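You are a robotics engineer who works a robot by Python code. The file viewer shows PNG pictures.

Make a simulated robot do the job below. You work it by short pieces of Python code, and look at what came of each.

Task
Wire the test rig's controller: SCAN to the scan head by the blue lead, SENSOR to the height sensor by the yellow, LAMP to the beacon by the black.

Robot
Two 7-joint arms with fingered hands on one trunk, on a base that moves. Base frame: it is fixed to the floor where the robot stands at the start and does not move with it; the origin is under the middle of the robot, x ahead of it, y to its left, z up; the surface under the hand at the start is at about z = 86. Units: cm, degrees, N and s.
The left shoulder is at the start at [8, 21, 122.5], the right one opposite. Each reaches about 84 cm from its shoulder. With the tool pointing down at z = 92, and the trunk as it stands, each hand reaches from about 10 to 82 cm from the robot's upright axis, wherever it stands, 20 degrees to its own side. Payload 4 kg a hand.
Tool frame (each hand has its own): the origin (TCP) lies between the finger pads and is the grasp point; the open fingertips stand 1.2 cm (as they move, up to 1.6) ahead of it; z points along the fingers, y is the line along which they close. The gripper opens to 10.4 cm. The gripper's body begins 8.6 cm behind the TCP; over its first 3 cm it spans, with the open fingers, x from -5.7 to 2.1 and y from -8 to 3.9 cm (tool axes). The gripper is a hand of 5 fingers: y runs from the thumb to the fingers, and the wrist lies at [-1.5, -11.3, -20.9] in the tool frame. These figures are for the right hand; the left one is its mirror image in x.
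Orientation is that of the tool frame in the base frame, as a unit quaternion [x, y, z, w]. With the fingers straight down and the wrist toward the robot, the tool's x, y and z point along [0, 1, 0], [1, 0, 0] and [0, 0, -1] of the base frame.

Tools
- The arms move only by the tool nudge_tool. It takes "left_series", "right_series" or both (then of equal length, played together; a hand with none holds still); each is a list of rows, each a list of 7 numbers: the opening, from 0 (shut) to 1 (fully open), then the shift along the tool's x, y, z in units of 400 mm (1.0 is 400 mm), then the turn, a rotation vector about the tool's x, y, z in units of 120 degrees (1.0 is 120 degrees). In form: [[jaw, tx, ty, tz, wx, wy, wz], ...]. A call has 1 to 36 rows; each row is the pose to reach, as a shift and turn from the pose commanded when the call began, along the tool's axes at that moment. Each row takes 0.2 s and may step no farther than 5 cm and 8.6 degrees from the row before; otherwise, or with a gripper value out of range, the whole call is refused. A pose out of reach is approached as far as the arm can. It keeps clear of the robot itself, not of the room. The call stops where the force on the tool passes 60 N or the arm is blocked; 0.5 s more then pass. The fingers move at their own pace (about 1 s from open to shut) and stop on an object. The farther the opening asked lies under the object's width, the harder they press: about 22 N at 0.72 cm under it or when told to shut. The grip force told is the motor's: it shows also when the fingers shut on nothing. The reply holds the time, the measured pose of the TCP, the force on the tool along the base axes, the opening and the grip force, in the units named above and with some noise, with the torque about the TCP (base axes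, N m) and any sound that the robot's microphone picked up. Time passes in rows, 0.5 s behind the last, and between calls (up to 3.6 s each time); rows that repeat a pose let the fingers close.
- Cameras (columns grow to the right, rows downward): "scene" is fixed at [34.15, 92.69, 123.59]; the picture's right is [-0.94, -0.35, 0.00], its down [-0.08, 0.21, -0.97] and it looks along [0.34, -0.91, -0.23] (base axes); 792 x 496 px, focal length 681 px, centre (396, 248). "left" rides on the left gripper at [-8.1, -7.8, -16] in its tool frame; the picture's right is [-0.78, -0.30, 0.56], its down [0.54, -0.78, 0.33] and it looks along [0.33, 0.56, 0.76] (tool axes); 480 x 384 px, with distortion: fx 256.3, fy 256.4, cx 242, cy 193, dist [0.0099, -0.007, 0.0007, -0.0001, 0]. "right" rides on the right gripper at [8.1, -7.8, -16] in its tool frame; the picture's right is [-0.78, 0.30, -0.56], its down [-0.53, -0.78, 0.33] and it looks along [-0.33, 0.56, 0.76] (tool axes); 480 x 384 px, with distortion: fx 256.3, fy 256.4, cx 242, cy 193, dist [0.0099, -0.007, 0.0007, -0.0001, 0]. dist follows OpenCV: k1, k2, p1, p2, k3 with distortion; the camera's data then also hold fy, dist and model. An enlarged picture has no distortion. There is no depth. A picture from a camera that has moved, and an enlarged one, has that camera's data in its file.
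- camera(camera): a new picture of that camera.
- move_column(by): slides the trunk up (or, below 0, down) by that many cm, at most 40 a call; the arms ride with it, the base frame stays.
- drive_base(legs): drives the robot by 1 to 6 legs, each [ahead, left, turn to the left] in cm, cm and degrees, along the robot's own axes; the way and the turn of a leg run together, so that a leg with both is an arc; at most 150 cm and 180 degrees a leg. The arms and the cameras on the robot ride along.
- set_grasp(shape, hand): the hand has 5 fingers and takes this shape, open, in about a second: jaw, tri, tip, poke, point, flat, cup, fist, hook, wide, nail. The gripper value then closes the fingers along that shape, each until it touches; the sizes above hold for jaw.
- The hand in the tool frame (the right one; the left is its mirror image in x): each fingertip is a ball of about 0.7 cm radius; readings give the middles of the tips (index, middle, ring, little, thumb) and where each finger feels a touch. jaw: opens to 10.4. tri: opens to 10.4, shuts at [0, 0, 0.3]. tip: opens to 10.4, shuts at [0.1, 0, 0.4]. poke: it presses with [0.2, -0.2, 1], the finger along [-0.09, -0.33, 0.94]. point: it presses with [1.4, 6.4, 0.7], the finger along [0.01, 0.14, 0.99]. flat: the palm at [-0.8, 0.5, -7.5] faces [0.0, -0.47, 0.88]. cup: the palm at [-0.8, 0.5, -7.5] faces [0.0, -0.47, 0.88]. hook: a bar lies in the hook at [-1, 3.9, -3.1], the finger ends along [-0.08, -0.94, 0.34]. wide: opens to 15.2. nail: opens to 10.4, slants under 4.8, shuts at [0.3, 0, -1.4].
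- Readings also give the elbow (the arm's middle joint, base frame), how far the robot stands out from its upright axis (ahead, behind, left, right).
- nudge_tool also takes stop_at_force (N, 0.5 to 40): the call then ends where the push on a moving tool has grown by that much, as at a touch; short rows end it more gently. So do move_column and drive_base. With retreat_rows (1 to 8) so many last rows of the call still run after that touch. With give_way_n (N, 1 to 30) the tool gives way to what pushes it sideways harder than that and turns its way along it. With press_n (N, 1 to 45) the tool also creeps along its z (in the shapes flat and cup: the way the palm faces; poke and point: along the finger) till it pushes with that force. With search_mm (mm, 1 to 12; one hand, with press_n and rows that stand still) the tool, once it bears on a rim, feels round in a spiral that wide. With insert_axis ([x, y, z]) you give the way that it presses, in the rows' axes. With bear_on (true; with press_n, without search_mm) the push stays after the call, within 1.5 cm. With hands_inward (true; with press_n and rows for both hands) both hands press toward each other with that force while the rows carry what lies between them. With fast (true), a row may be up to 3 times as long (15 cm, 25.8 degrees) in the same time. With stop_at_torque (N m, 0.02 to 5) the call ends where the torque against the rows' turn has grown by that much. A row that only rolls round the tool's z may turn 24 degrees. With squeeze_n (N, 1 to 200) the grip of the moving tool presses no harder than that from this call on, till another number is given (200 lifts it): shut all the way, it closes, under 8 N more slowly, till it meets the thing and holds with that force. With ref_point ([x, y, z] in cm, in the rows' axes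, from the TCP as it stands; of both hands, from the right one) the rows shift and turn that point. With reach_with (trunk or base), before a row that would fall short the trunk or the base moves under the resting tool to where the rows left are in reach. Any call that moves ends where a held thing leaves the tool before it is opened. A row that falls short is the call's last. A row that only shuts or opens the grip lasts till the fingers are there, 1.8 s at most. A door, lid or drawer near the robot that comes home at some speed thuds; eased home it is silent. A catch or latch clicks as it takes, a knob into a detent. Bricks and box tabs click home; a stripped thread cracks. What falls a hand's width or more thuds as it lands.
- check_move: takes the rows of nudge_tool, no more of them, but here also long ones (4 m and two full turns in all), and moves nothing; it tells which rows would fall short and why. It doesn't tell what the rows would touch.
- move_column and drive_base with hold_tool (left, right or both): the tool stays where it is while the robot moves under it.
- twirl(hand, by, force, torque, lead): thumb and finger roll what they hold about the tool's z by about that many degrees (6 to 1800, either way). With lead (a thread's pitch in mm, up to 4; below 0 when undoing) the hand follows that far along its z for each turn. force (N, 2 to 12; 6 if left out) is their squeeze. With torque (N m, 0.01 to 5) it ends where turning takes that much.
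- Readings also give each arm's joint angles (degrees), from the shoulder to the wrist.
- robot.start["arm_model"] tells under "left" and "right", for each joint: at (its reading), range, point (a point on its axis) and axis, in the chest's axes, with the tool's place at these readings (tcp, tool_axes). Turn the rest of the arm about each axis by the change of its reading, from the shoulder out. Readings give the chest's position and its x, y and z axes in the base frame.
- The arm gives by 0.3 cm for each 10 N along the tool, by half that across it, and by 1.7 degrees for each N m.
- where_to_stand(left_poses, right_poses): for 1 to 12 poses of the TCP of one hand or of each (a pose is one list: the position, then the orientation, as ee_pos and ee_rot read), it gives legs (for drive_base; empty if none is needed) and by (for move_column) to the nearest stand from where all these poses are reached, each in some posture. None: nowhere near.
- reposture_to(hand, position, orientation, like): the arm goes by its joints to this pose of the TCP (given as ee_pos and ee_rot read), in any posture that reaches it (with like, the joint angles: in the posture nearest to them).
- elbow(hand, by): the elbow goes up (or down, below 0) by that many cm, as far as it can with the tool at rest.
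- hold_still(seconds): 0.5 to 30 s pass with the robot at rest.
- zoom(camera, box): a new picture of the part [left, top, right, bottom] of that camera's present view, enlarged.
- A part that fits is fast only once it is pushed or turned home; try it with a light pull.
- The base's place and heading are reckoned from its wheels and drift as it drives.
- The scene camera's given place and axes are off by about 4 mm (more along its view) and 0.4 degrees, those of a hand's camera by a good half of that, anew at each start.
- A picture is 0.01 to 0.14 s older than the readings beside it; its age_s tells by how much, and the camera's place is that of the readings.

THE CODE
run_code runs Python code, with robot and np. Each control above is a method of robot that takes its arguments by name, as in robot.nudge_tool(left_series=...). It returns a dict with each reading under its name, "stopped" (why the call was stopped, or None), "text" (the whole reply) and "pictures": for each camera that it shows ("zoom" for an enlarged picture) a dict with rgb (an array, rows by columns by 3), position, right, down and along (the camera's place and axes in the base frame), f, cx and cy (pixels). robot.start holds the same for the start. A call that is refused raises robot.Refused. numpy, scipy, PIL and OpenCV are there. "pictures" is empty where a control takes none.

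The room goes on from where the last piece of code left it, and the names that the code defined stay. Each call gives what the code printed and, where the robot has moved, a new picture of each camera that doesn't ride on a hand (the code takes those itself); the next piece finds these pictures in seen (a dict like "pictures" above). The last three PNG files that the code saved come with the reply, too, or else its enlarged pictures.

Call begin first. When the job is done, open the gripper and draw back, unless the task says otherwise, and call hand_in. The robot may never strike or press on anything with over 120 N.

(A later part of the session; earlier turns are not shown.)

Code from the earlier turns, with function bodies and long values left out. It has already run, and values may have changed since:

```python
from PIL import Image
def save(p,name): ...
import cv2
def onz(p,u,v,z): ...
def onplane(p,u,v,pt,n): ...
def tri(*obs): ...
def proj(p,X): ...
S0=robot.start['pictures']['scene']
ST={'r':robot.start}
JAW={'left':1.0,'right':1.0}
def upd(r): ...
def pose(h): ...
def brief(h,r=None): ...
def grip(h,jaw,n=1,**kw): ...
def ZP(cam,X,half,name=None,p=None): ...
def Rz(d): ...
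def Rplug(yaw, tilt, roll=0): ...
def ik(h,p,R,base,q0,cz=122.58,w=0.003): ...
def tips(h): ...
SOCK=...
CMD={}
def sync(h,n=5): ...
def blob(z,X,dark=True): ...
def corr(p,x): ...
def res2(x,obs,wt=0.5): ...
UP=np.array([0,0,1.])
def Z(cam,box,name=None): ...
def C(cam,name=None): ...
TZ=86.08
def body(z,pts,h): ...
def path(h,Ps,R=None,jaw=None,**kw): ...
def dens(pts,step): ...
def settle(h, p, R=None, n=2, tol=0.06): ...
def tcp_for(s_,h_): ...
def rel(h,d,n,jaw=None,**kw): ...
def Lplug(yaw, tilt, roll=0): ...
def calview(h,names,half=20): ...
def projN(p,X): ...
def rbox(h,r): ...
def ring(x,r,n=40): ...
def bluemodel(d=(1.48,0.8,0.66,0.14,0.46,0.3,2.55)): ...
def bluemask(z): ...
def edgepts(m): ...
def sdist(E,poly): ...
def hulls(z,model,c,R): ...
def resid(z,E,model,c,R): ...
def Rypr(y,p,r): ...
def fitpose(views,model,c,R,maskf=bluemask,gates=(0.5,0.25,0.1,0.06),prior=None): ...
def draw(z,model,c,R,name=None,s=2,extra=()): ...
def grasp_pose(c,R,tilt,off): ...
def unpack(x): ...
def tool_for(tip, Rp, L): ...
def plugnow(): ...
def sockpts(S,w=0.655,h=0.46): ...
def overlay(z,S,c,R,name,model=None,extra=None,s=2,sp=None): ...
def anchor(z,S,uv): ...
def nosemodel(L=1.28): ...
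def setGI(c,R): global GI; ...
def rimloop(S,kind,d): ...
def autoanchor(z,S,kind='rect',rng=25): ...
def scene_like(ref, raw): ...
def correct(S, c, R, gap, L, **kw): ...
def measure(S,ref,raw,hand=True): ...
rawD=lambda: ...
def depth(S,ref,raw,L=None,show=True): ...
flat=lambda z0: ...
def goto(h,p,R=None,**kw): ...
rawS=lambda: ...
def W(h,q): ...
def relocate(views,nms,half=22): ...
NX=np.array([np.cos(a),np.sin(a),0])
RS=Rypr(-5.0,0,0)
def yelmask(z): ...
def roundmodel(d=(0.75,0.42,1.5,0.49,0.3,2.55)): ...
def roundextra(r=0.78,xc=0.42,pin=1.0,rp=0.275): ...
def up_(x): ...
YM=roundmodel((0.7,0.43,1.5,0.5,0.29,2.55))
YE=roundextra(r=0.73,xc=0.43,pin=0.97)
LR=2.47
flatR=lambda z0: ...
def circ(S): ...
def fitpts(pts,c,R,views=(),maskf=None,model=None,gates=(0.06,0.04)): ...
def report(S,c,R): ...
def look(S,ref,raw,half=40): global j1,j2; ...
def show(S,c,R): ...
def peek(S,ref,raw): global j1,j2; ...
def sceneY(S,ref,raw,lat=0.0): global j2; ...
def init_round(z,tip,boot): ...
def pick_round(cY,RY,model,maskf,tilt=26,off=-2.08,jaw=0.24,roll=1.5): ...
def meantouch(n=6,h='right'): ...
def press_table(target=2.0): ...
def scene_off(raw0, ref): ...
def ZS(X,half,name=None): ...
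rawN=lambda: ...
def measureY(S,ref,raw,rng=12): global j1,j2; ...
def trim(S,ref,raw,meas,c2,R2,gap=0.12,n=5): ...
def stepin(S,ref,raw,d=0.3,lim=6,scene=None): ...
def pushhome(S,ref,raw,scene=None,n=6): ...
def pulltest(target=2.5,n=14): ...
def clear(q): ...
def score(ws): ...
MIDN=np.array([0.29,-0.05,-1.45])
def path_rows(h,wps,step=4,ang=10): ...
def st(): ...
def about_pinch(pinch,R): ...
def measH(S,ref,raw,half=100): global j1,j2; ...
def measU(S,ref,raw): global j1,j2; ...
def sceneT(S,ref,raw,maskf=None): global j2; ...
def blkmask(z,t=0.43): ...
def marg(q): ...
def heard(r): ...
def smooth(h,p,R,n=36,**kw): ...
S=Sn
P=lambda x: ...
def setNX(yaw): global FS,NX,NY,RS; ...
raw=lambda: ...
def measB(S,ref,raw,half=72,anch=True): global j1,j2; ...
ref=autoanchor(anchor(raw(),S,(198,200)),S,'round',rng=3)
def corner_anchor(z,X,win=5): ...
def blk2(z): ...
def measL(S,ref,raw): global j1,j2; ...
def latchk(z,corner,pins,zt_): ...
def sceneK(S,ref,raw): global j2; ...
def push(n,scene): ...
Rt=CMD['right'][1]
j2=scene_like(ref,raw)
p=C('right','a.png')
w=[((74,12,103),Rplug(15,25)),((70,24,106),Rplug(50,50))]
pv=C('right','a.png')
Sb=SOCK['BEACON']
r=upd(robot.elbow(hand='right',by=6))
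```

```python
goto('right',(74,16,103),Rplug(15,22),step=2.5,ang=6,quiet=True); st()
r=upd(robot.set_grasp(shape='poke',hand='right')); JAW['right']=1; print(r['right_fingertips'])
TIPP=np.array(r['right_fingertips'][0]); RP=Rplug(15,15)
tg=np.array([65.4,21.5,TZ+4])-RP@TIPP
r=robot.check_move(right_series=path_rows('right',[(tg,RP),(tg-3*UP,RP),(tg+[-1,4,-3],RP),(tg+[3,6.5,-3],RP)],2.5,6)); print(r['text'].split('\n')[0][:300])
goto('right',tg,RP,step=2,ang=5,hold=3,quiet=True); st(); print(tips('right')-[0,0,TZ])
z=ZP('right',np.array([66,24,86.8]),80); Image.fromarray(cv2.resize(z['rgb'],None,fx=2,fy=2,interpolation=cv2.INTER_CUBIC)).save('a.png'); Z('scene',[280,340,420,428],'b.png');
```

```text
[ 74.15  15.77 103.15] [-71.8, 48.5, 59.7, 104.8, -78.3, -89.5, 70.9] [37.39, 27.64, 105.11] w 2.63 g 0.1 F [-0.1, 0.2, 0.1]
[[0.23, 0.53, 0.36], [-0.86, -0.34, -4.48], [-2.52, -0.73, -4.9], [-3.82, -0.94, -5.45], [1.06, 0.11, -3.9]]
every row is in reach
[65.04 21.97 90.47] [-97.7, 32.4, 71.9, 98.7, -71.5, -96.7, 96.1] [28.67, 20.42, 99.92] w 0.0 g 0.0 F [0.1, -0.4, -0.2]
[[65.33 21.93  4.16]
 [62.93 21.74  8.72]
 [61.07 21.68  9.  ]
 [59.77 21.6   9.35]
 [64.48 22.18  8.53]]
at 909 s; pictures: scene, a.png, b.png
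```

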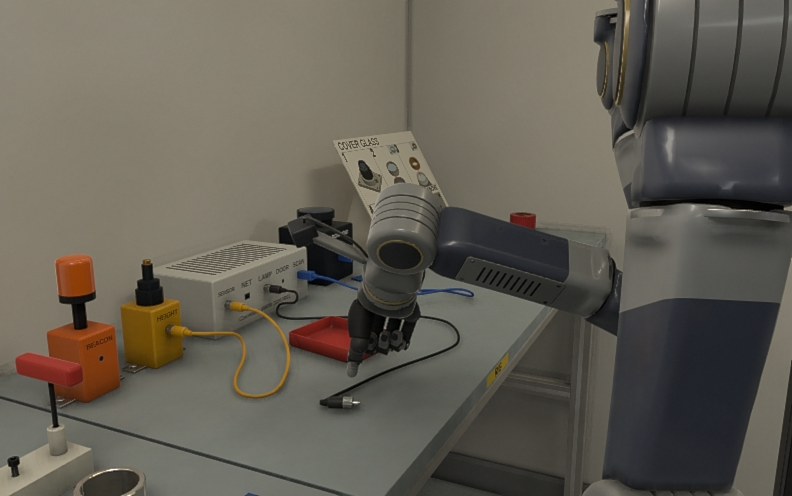

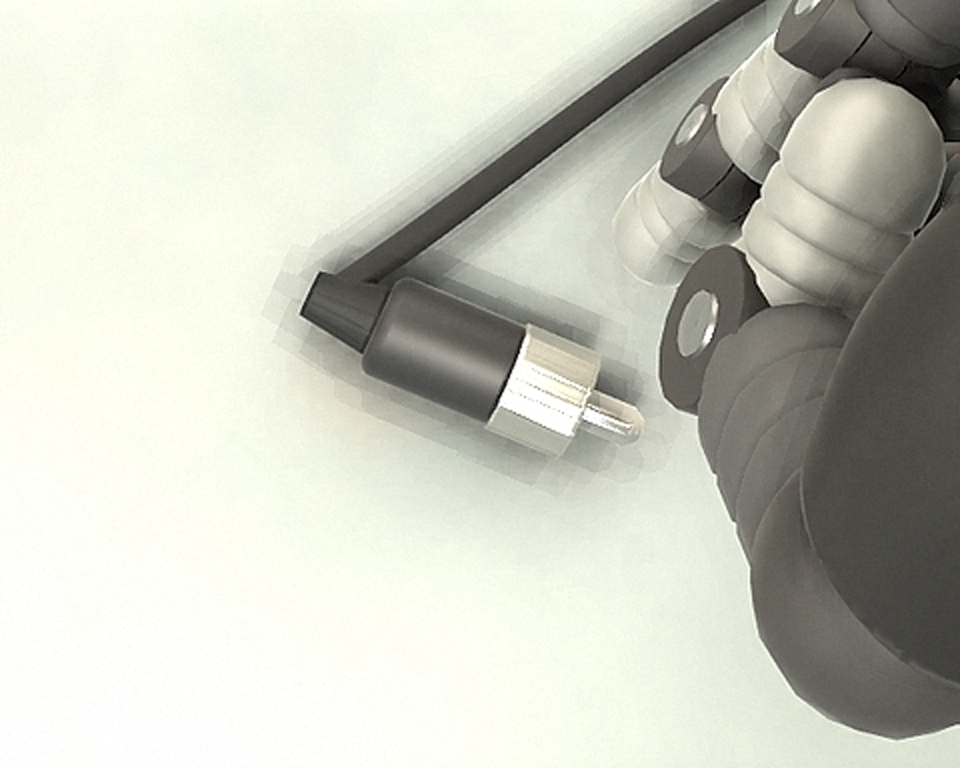

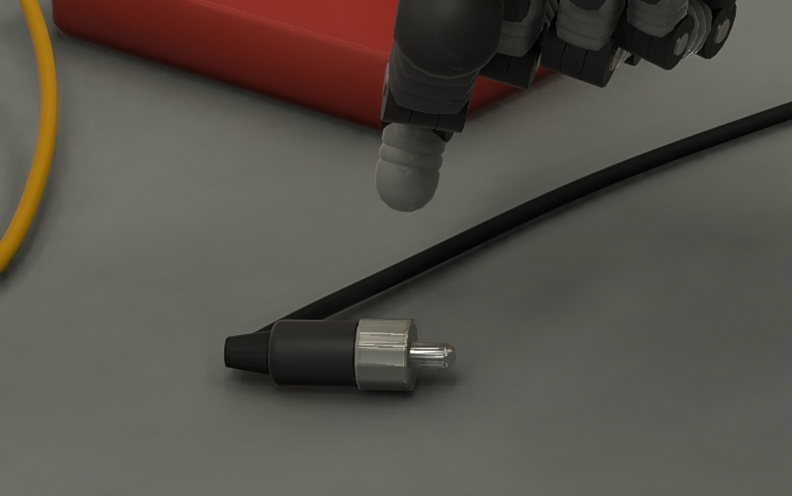

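```python
T=onz(z,642/2,430/2,TZ+.71); Bt=onz(z,311/2,294/2,TZ+.71); K=onz(z,600/2,100/2,TZ+.25); print(T,Bt,K)
a0=np.degrees(np.arctan2(*(T-Bt)[[1,0]]))%360; ak=np.degrees(np.arctan2(*(K-Bt)[[1,0]]))%360; print(a0,ak)
def fpos(a,r=3.9,h=0.95): return np.array([Bt[0]+r*np.cos(np.radians(a)),Bt[1]+r*np.sin(np.radians(a)),TZ+h])-RP@TIPP
goto('right',fpos(a0+30,h=2.8),RP,step=1,hold=3,quiet=True); print(tips('right')[0],fpos(a0+30)+RP@TIPP)
e=fpos(a0+30,h=2.8)+RP@TIPP-tips('right')[0]; print(e)
goto('right',fpos(a0+30)+0.7*e,RP,step=0.25,hold=2,stop_at_force=3,quiet=True); print(tips('right')[0]-[0,0,TZ]); Z('scene',[280,350,420,438],'a.png')
for a in np.arange(a0+20,a0-31,-10): goto('right',fpos(a)+0.7*e,RP,step=0.25,stop_at_force=3,quiet=True)
st(); Z('scene',[280,350,420,438],'b.png')
z=ZP('right',Bt+[-1,1,0],80); Image.fromarray(cv2.resize(z['rgb'],None,fx=2,fy=2,interpolation=cv2.INTER_CUBIC)).save('c.png')
```

```text
[63.82 23.05 86.79] [68.56 24.41 86.79] [67.15 19.12 86.33]
196.03133426123134 255.09617832095637
[65.77 22.14 89.11] [65.85 21.61 87.03]
[ 0.08 -0.54 -0.23]
[65.87 21.66  0.88]
[64.51 25.39 87.39] [-98.3, 34.0, 71.7, 89.7, -72.2, -94.6, 104.7] [28.84, 21.42, 100.27] w 0.0 g 0.1 F [-0.9, -0.1, -0.1]
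at 919 s; pictures: scene, a.png, b.png, c.png
```

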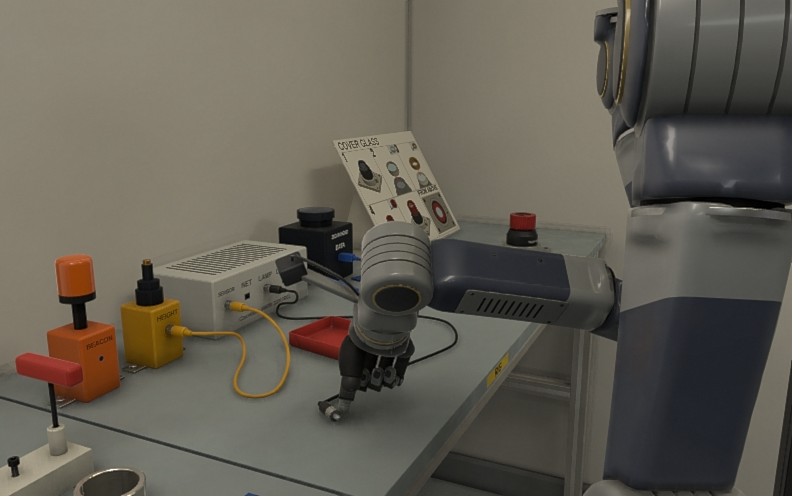

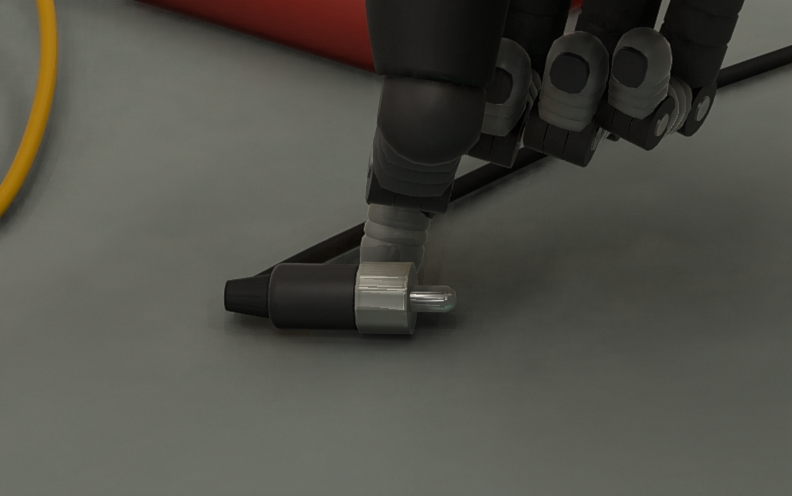

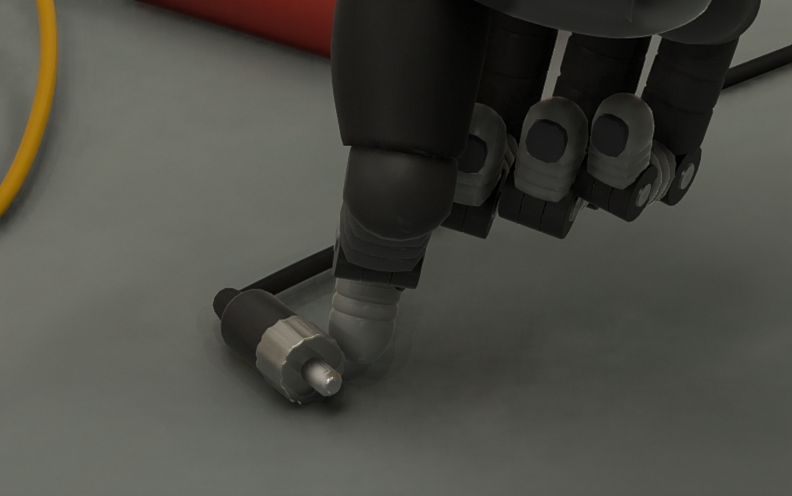

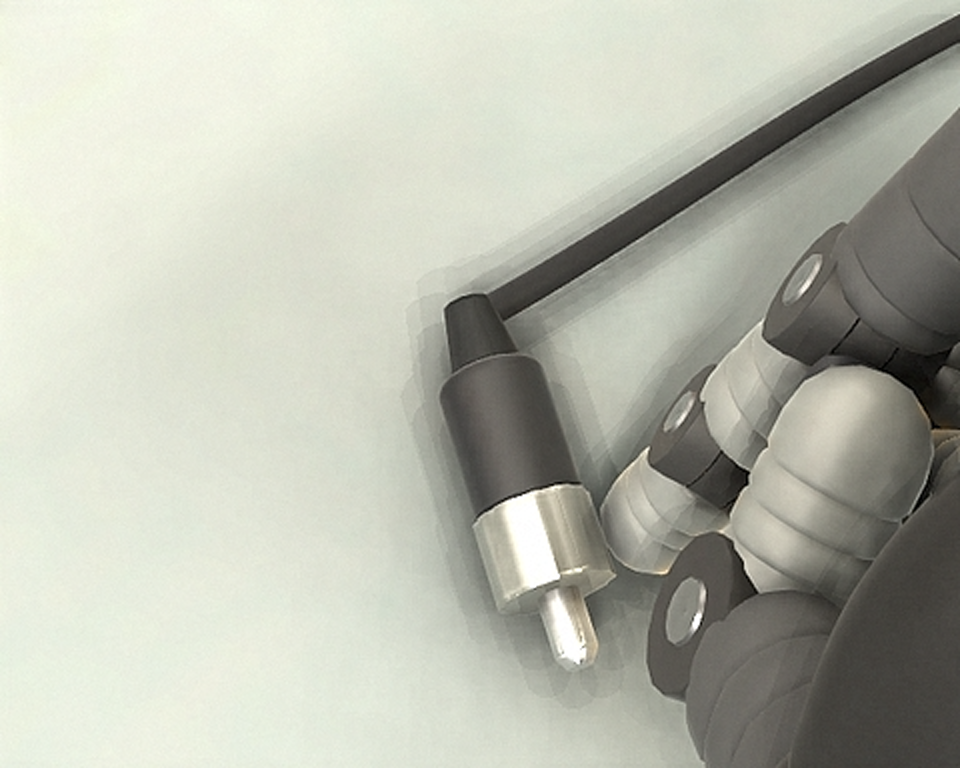

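```python
for a in np.arange(a0-40,77,-10): goto('right',fpos(a,3.8)+0.7*e,RP,step=0.25,stop_at_force=3,quiet=True)
goto('right',CMD['right'][0]+[-0.3,0.0,4],step=0.6,hold=2,quiet=True); st()
Z('scene',[240,350,400,450],'b.png')
z=ZP('right',Bt+[1,2,0],80); Image.fromarray(cv2.resize(z['rgb'],None,fx=2,fy=2,interpolation=cv2.INTER_CUBIC)).save('c.png')
```

```text
[68.33 28.29 91.25] [-86.6, 43.8, 64.5, 83.2, -79.0, -94.1, 100.5] [31.99, 25.99, 103.26] w 0.0 g 0.1 F [-0.1, 0.1, -0.3]
at 929 s; pictures: scene, b.png, c.png
```

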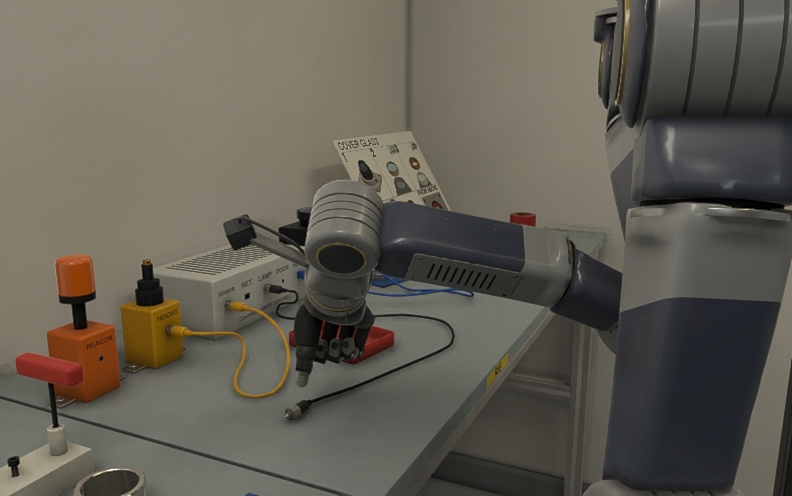

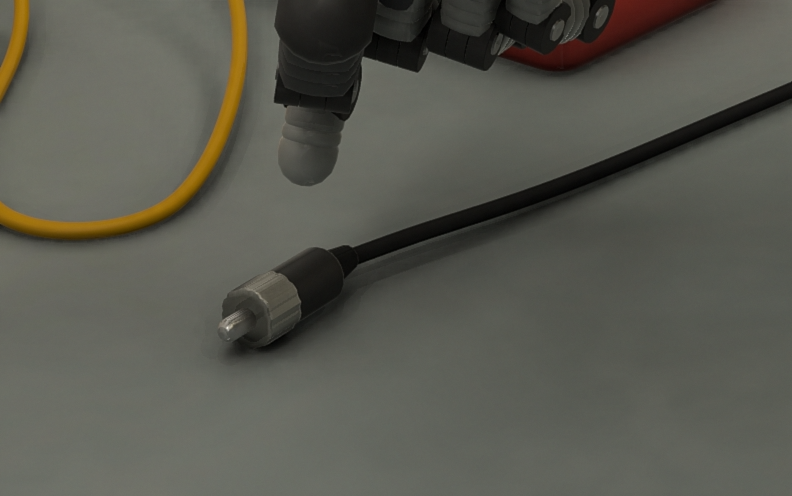

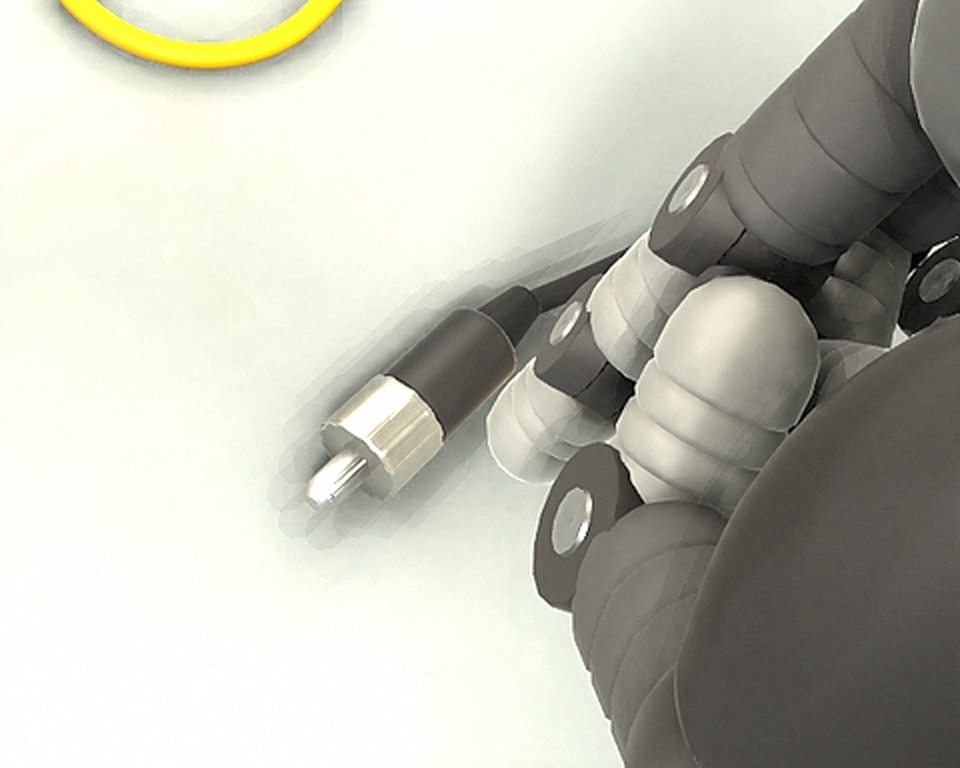

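```python
T=onz(z,314/2,500/2,TZ+.71); Bt=onz(z,531/2,298/2,TZ+.71); print(T,Bt,np.linalg.norm(T-Bt),'yellow',onz(z,100,35,TZ+.25))
a0=np.degrees(np.arctan2(*(T-Bt)[[1,0]]))%360; print(a0)
goto('right',fpos(a0+36,3.7,h=2.8)+0.7*e,RP,step=0.8,hold=2,quiet=True)
goto('right',fpos(a0+36,3.7)+0.7*e,RP,step=0.25,hold=2,stop_at_force=3,quiet=True); print(tips('right')[0]-[0,0,TZ])
for a in np.linspace(a0+25,68,5): goto('right',fpos(a,3.7)+0.7*e,RP,step=0.2,stop_at_force=3,quiet=True)
goto('right',CMD['right'][0]+[-0.3,0.3,0],step=0.2,quiet=True)
goto('right',CMD['right'][0]+[-1,-1,5],step=0.6,hold=2,quiet=True); st()
Z('scene',[240,350,400,450],'b.png')
z=ZP('right',Bt+[1.5,2,0],80); Image.fromarray(cv2.resize(z['rgb'],None,fx=2,fy=2,interpolation=cv2.INTER_CUBIC)).save('c.png')
```

```text
[70.4  29.48 86.79] [69.69 24.65 86.79] 4.880896596710371 yellow [76.31 24.82 86.33]
81.62166724732703
[67.91 27.95  0.86]
[69.47 27.34 92.26] [-84.2, 44.9, 64.2, 83.6, -79.6, -93.1, 97.8] [32.7, 26.45, 103.53] w 0.0 g 0.0 F [-0.8, 0.4, 0.6]
at 942 s; pictures: scene, b.png, c.png
```

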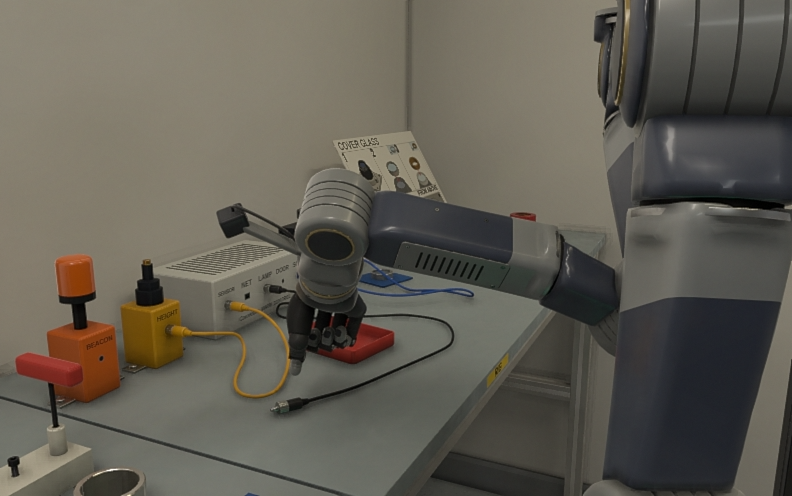

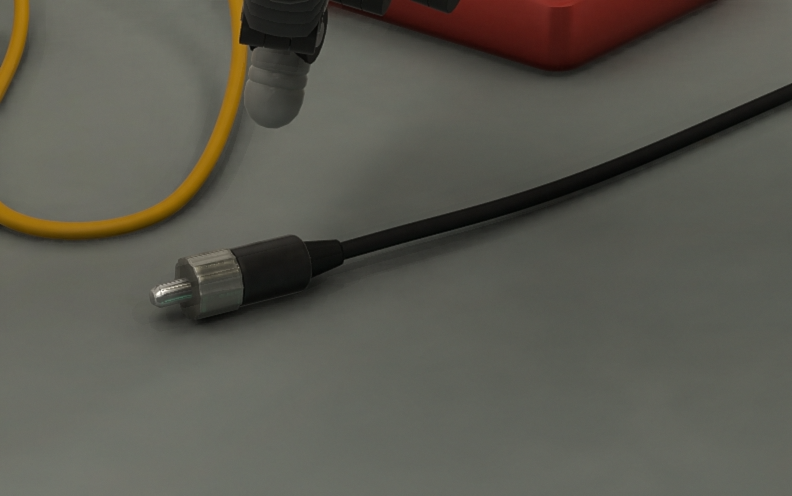

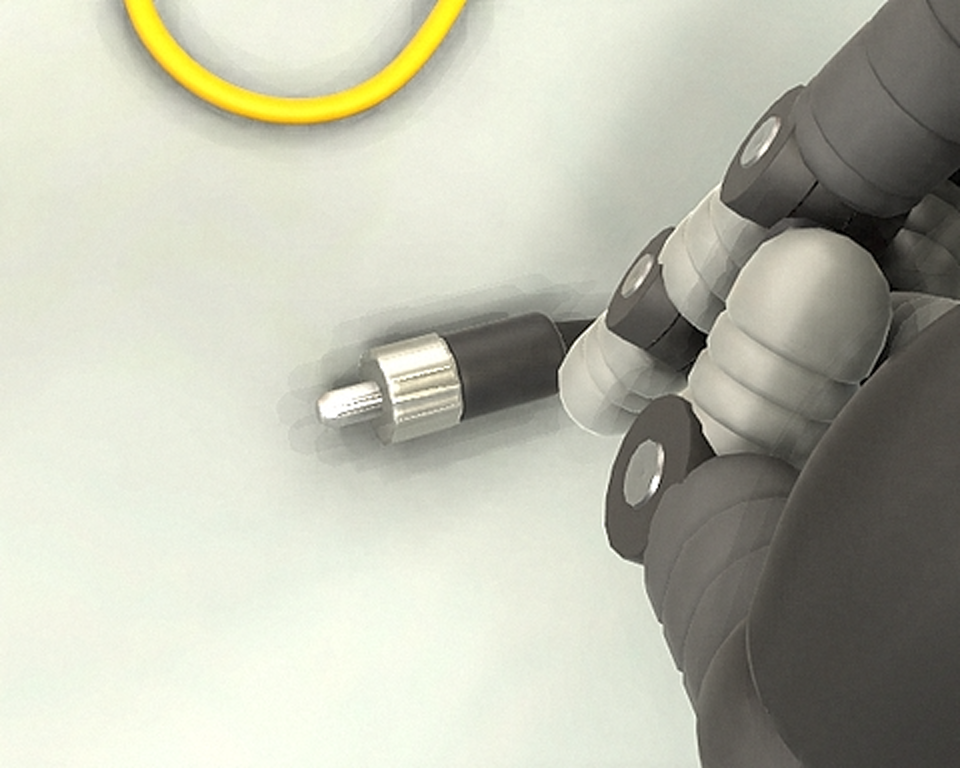

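```python
T=onz(z,318/2,409/2,TZ+.71); Bm=onz(z,459/2,377/2,TZ+.71); d=(T-Bm)/np.linalg.norm(T-Bm); print(np.linalg.norm(T-Bm))
cB=Bm-d*0.43; RB=Rypr(np.degrees(np.arctan2(d[1],d[0])),0,0)
cB,RB=fitpose([z],YM,cB,RB,maskf=blkmask,gates=(0.15,0.07,0.04),prior=flatR(TZ+0.71)); yawB=np.degrees(np.arctan2(RB[1,0],RB[0,0])); RB=Rypr(yawB,0,0)
upd(robot.set_grasp(shape='nail',hand='right')); JAW['right']=1; MIDR=MIDN.copy(); grip('right',0.2,2,squeeze_n=5)
tg,Rt=grasp_pose(np.array([cB[0],cB[1],TZ+0.9]),RB,18,-2.08)
r=robot.check_move(right_series=path_rows('right',[(tg+3*UP,Rt),(tg,Rt),(tg+8*UP,Rt),(tg+[8,3,14],Rplug(20,12))],2,5)); print(r['text'].split('\n')[0][:300])
goto('right',tg+3*UP,Rt,step=1.5,ang=5,hold=3,quiet=True); st()
z=ZP('right',cB-RB[:,0]*0.5,60); c_,R_=fitpose([z],YM,cB,RB,maskf=blkmask,gates=(0.3,0.15,0.06,0.04),prior=flatR(TZ+0.71)); draw(z,YM,c_,R_,'a.png',extra=YE);
```

```text
2.239744098371539
fit [71.29 26.36 86.79] ypr [52.52  0.01  0.12] n [46] rms 0.021
every row is in reach
[70.29 24.99 88.7 ] [-94.1, 17.0, 68.3, 102.8, -43.5, -77.3, 69.2] [31.45, 13.54, 96.69] w 2.07 g 0.1 F [0.9, 0.0, 0.0]
fit [71.48 26.31 86.79] ypr [52.55  0.04 -1.82] n [115] rms 0.022
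at 947 s; pictures: scene, a.png
```

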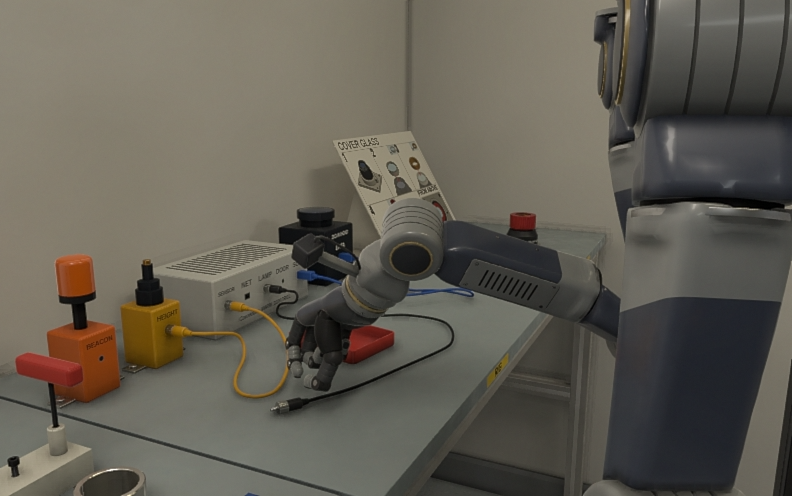

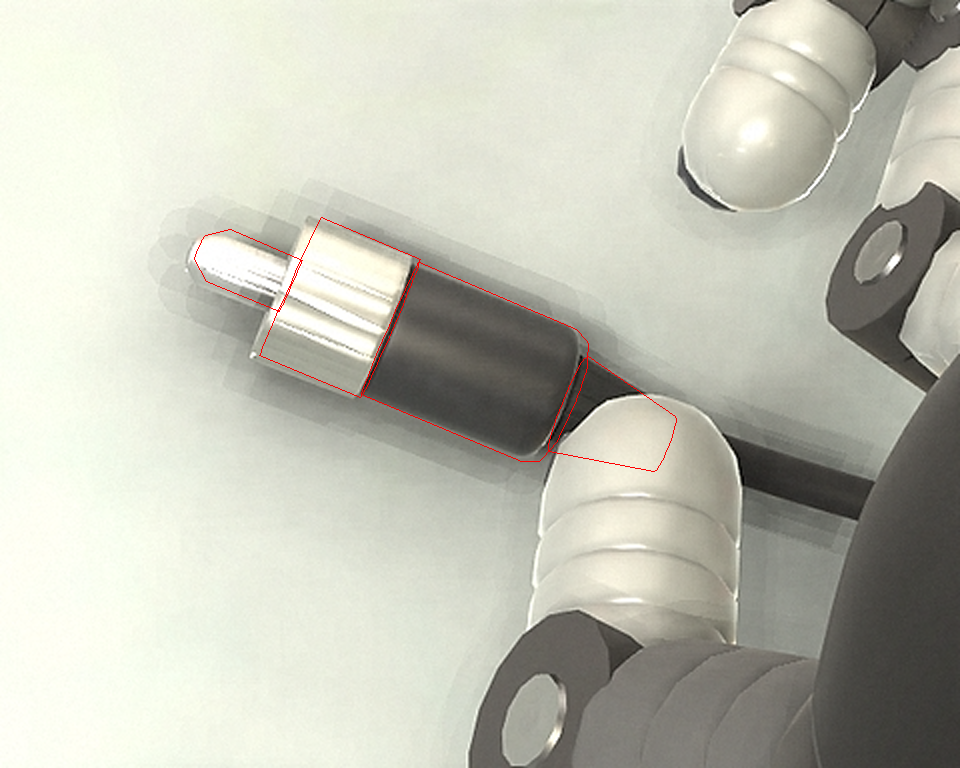

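```python
cB,R_=pick_round(c_,RB,YM,blkmask,tilt=18,off=-1.98,jaw=0.2,roll=0); st()
```

```text
fit [71.45 26.33 86.79] ypr [53.08  2.52  0.14] n [148] rms 0.022
pinch off [ 0.13 -0.01  0.  ]
fit [71.41 26.42 86.79] ypr [52.38  2.2  -0.19] n [171] rms 0.023
pinch off [ 0.03 -0.09  0.  ]
right pos [70.53, 24.87, 85.29] F [0.2, -0.1, 0.4] M [0.0, 0.01, 0.02] w 2.17 g 0.1 stop: stopped in row 19 (right hand): the force on the tool changed by as much as was asked; the commanded pose now lies on the row's line, as far along as the tool got
  ERR [0.18 0.1  0.38] 0.2
None tips z [0.59 0.71]
fit [71.33 26.39 86.79] ypr [53.96  0.11  0.05] n [210] rms 0.025
pinch [-1.86 -0.24 -0.03]
[70.53 24.87 85.29] [-89.1, 10.1, 59.6, 98.7, -39.4, -76.1, 77.3] [32.45, 9.9, 95.55] w 2.17 g 0.1 F [0.2, -0.1, 0.4]
at 956 s; pictures: scene, a.png, b.png
```

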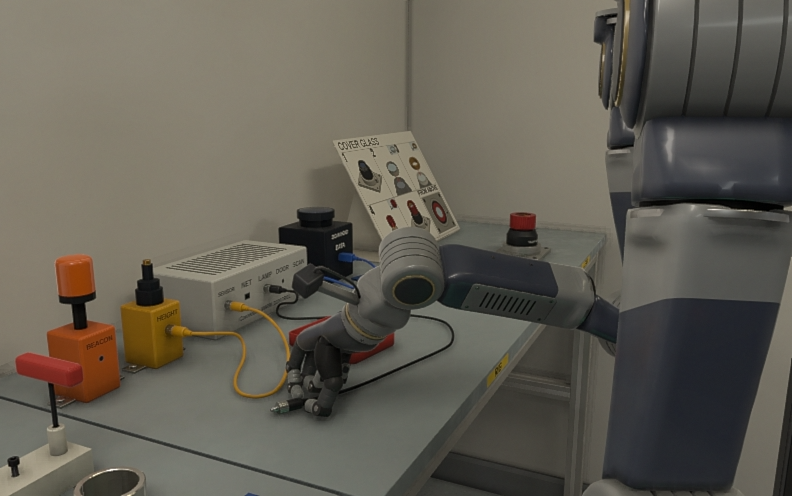

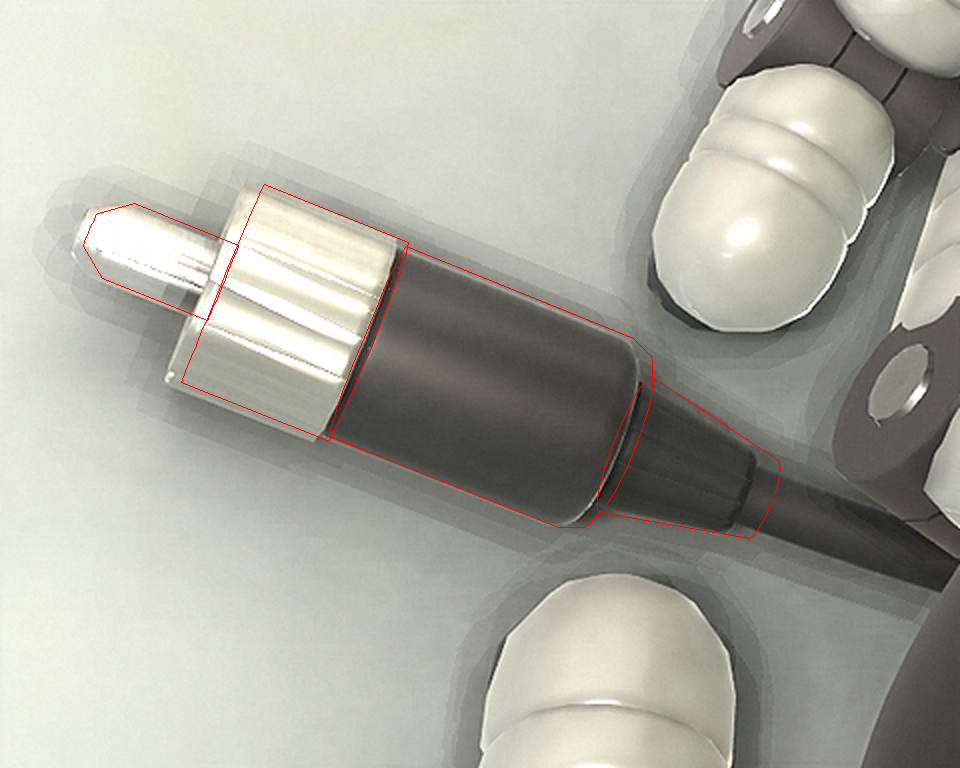

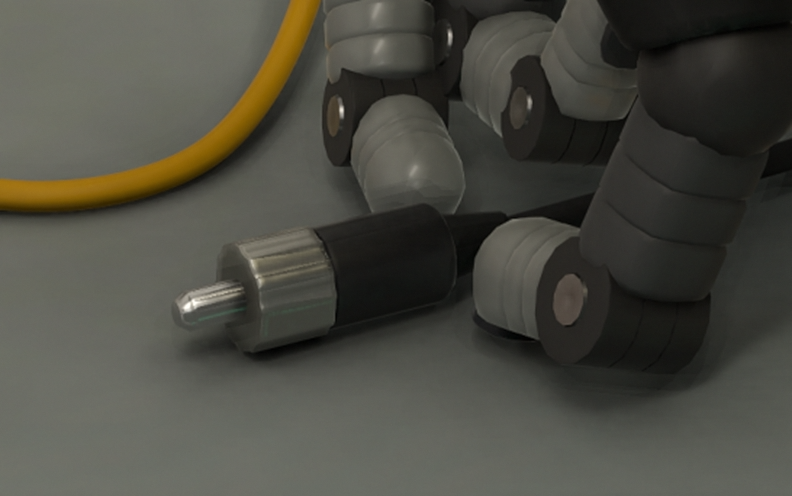

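```python
press_table(2.0)
r=grip('right',0.0,2,squeeze_n=5); brief('right'); meantouch(2)
r=grip('right',0.0,3,squeeze_n=10)
goto('right',CMD['right'][0]+1.4*UP,step=0.4,hold=2,quiet=True); brief('right'); meantouch(2)
r=grip('right',0.0,6,squeeze_n=20); brief('right'); meantouch(3)
z=ZP('right',cB-RB[:,0]*0.5+UP,48); Image.fromarray(cv2.resize(z['rgb'],None,fx=2,fy=2,interpolation=cv2.INTER_CUBIC)).save('a.png')
ZP('scene',cB+[0,0,1],45,'b.png',p=S0);
w=[((72,25,96),Rplug(42,15)),((75,24,106),Rplug(25,12))]
r=robot.check_move(right_series=path_rows('right',w,1,3)); print(r['text'].split('\n')[0][:300])
```

```text
Fz 2.52 [None, None, None, None, [-0.17, -2.1, -0.83]] tips z [0.54 0.67]
right pos [70.44, 24.96, 85.34] F [-0.1, 0.7, 1.4] M [0.0, 0.01, 0.01] w 0.59 g 4.1 stop: None
touch [ 0.42  0.38 -1.07] [ 0.37 -0.65 -0.98] tips [0.34, 0.86, -1.31] [0.39, -1.17, -1.49] w 0.41 g 5.0
right pos [70.45, 24.84, 86.58] F [-0.4, 0.4, -0.5] M [0.0, 0.0, -0.02] w 0.23 g 4.5 stop: None
touch [ 0.53  0.23 -1.31] [ 0.39 -0.65 -1.26] tips [0.39, 0.73, -1.35] [0.24, -1.19, -1.45] w 0.23 g 4.1
right pos [70.45, 24.86, 86.57] F [-0.9, 0.9, 0.1] M [0.02, -0.01, 0.03] w 0.23 g 9.0 stop: None
touch [ 0.44  0.19 -1.31] [ 0.41 -0.57 -1.29] tips [0.37, 0.62, -1.44] [0.16, -1.1, -1.48] w 0.23 g 9.7
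every row is in reach
at 966 s; pictures: scene, a.png, b.png
```

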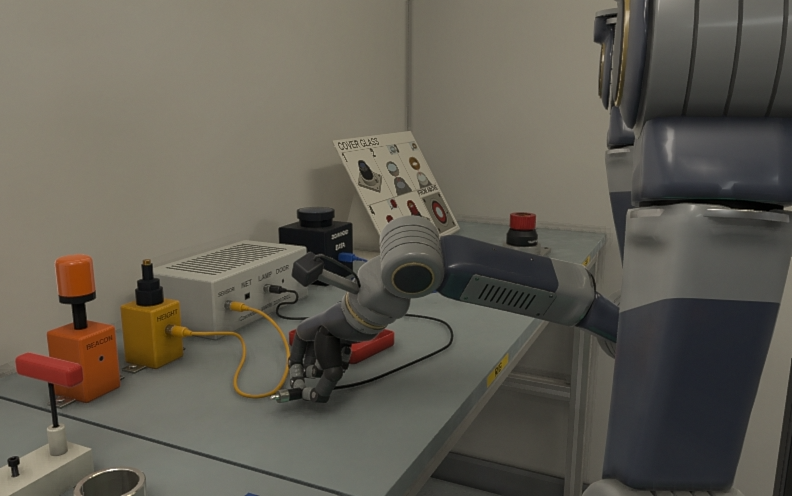

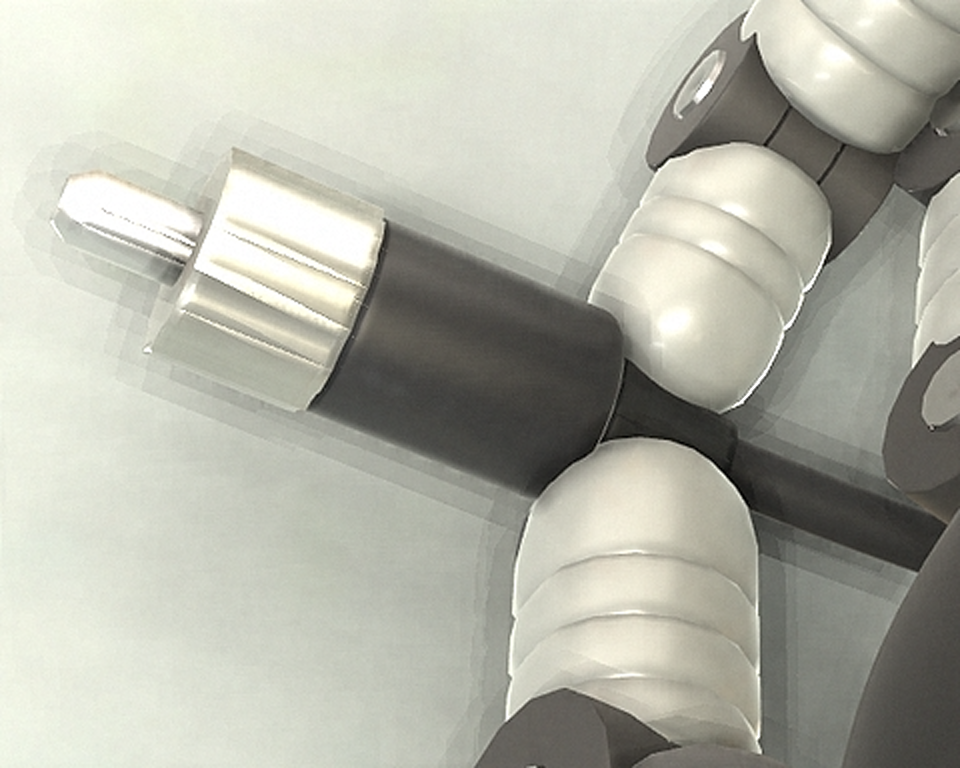

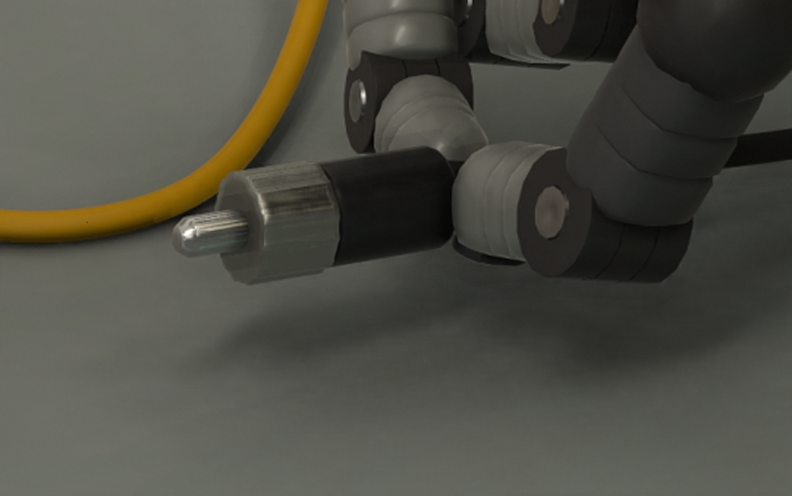

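```python
def trayc():
    z=Z('scene',[280,305,410,370]); im=z['rgb'].astype(float); m=(im[...,0]>1.6*im[...,1])&(im[...,0]>1.6*im[...,2])&(im[...,0]>25)
    ys,xs=np.nonzero(m); return np.round([np.percentile(xs,0.2),np.percentile(xs,99.8),np.percentile(ys,99.8)],0)
setGI(*(lambda p_,R_:(p_+R_@np.array([2.42,-0.45,-0.7]),R_@np.diag([1,-1,-1.])@Rypr(4,9,0)))(*pose('right')))
goto('right',(71,23,96),Rplug(40,15),step=0.8,ang=3,quiet=True); st()
goto('right',(72,19,108),Rplug(25,12),step=0.8,ang=3,hold=2,quiet=True); st(); print(trayc())
p=C('left'); print('camera foot in left view',proj(p,[34,92.7,0]),proj(p,[24,84,0])); save(p,'a.png')
```

```text
[70.95 22.94 96.11] [-78.5, 30.9, 54.6, 105.1, -57.5, -91.7, 64.4] [34.09, 20.04, 99.09] w 0.23 g 8.8 F [0.1, 0.4, -0.1]
[ 72.    18.81 108.05] [-66.9, 55.4, 47.4, 102.6, -82.5, -101.9, 53.6] [40.13, 29.06, 107.13] w 0.23 g 9.4 F [-0.2, -0.6, -0.2]
[ 58. 693. 405.]
camera foot in left view [300.89 158.94] [253.5  179.87]
at 973 s; pictures: scene, a.png
```

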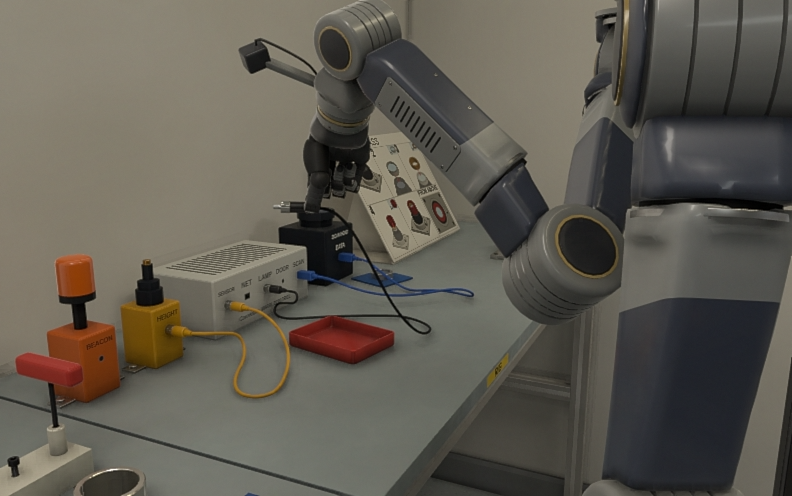

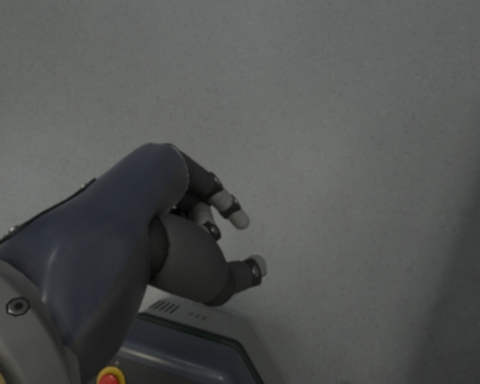

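```python
w=[((73,14,121),Rplug(25,25)),((80,23,119),Rplug(20,20))]
r=robot.check_move(right_series=path_rows('right',w,1,3)); print(r['text'].split('\n')[0][:300])
goto('right',*w[0],step=0.8,ang=3,hold=2,quiet=True); st(); print(trayc()); Z('scene',[230,230,470,380],'a.png')
goto('right',*w[1],step=0.6,ang=3,hold=2,quiet=True); st(); print(trayc()); Z('scene',[230,230,470,380],'b.png');
```

```text
every row is in reach
[ 72.97  13.95 121.1 ] [-60.5, 74.5, 40.6, 109.9, -89.1, -97.7, 37.4] [44.86, 32.29, 115.91] w 0.23 g 9.2 F [-0.7, 0.0, 0.3]
[ 58. 693. 405.]
[ 80.02  22.78 119.13] [-57.5, 76.7, 41.7, 80.5, -90.1, -99.4, 63.2] [46.33, 32.23, 117.2] w 0.23 g 8.7 F [-0.3, 0.7, -0.4]
[ 58. 693. 405.]
at 981 s; pictures: scene, a.png, b.png
```

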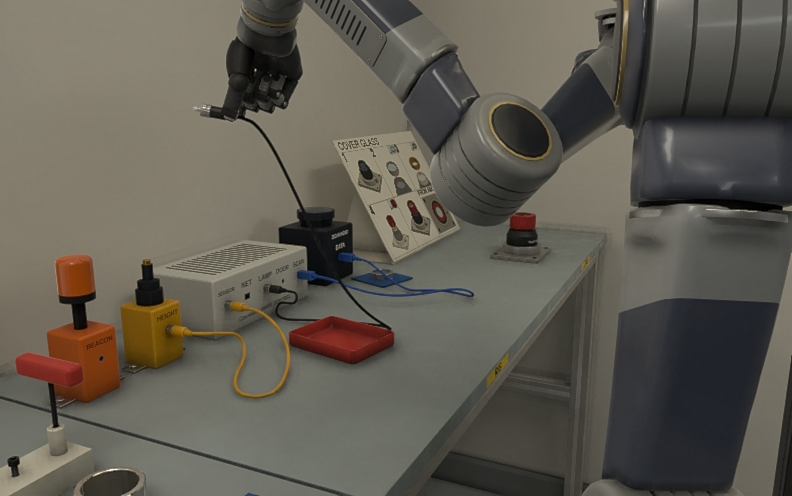

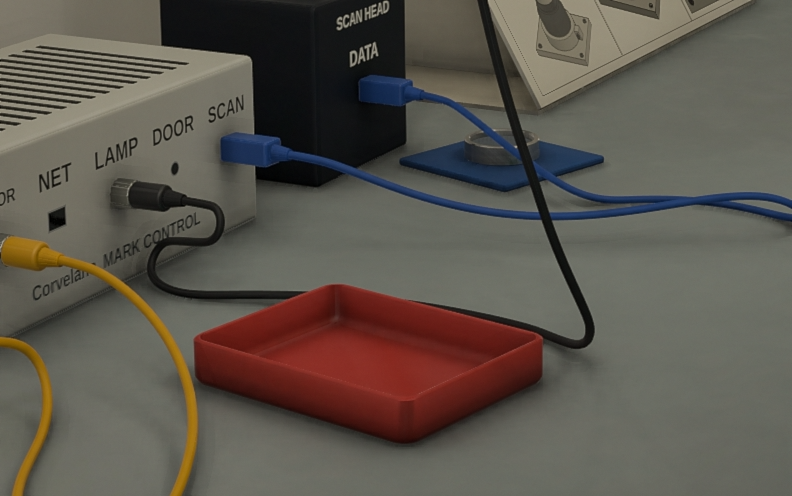

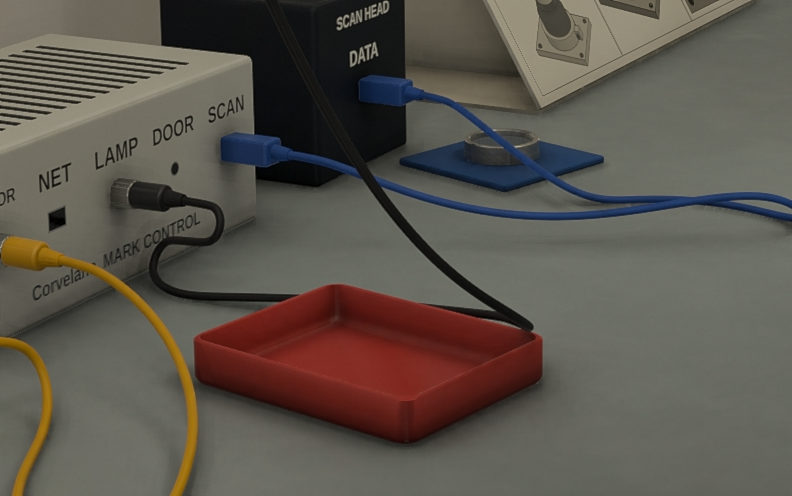

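```python
goto('right',(81,26,112),Rplug(10,15),step=0.7,ang=3,quiet=True); st()
r=upd(robot.drive_base(legs=[[0.3,10.5,0],[0,0,8]],hold_tool='right')); heard(r); sync('right'); st(); print(r['robot x, y, heading'],r['chest position'],r['left_ee_pos']); print(trayc())
C('right','a.png');
```

```text
[ 80.99  25.86 112.08] [-55.6, 74.2, 45.5, 65.1, -91.1, -103.4, 83.0] [46.99, 31.34, 115.99] w 0.23 g 9.2 F [-0.2, 0.2, 0.6]
[ 80.95  26.18 112.12] [-45.3, 68.6, 49.4, 88.4, -90.3, -97.1, 61.7] [49.06, 42.63, 113.35] w 0.23 g 9.0 F [-0.7, -0.5, -1.1]
[23.73, 36.32, 14.2] [23.9, 36.69, 125.46] [22.96, 84.09, 46.81]
[ 57. 693. 405.]
at 991 s; pictures: scene, a.png
```

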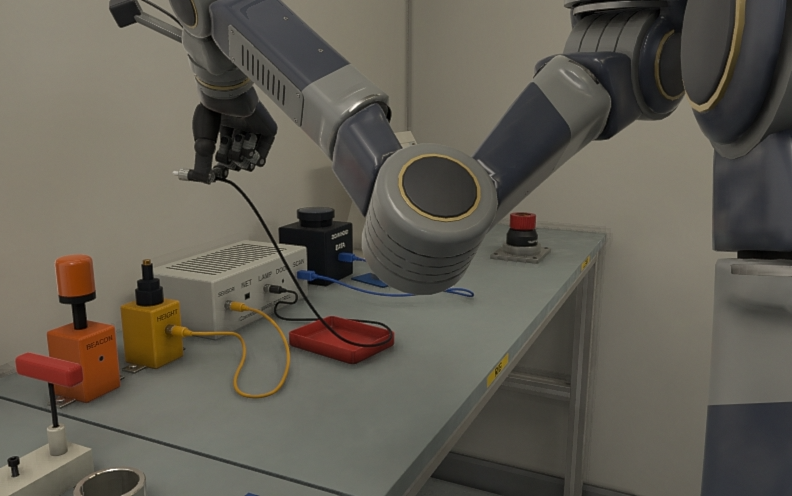

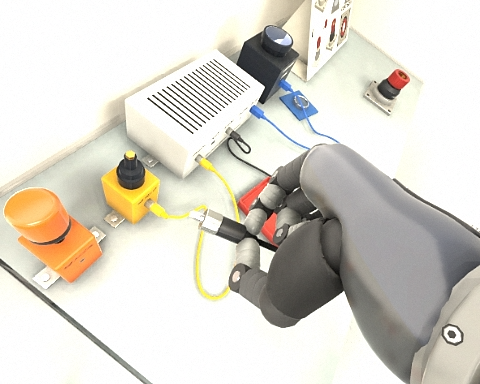

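```python
S=SOCK['BEACON']; tg,Rt=about_pinch(S-10.8*NX,Rplug(-8,9,15))
w=[((83,29.5,100),Rplug(-2,12,8)),(tg,Rt),(tg+7.8*NX,Rt)]
r=robot.check_move(right_series=path_rows('right',w,1.5,4)); print(r['text'].split('\n')[0][:300])
goto('right',*w[0],step=0.8,ang=3,quiet=True); goto('right',*w[1],step=0.7,ang=3,hold=4,quiet=True); st(); print(trayc())
c,R=plugnow(); p=C('right','c.png')
j1=ZP('right',(c+S)/2-NX*0.3,108,p=p); Image.fromarray(cv2.resize(j1['rgb'],None,fx=2,fy=2,interpolation=cv2.INTER_CUBIC)).save('a.png')
raw=lambda: ZP('scene',S-4.5*NX,66,p=S0); j2=raw(); save(j2,'b.png'); print(projN(j1,S[None])*2,projN(j2,S[None]))
```

```text
every row is in reach
[84.15 32.05 89.82] [-39.6, 59.3, 66.0, 61.3, -74.6, -89.1, 101.7] [50.27, 39.58, 109.49] w 0.23 g 9.3 F [0.8, 0.0, 0.4]
[ 58. 693. 405.]
[[165.2  241.29]] [[231.64 210.62]]
at 999 s; pictures: scene, c.png, a.png, b.png
```

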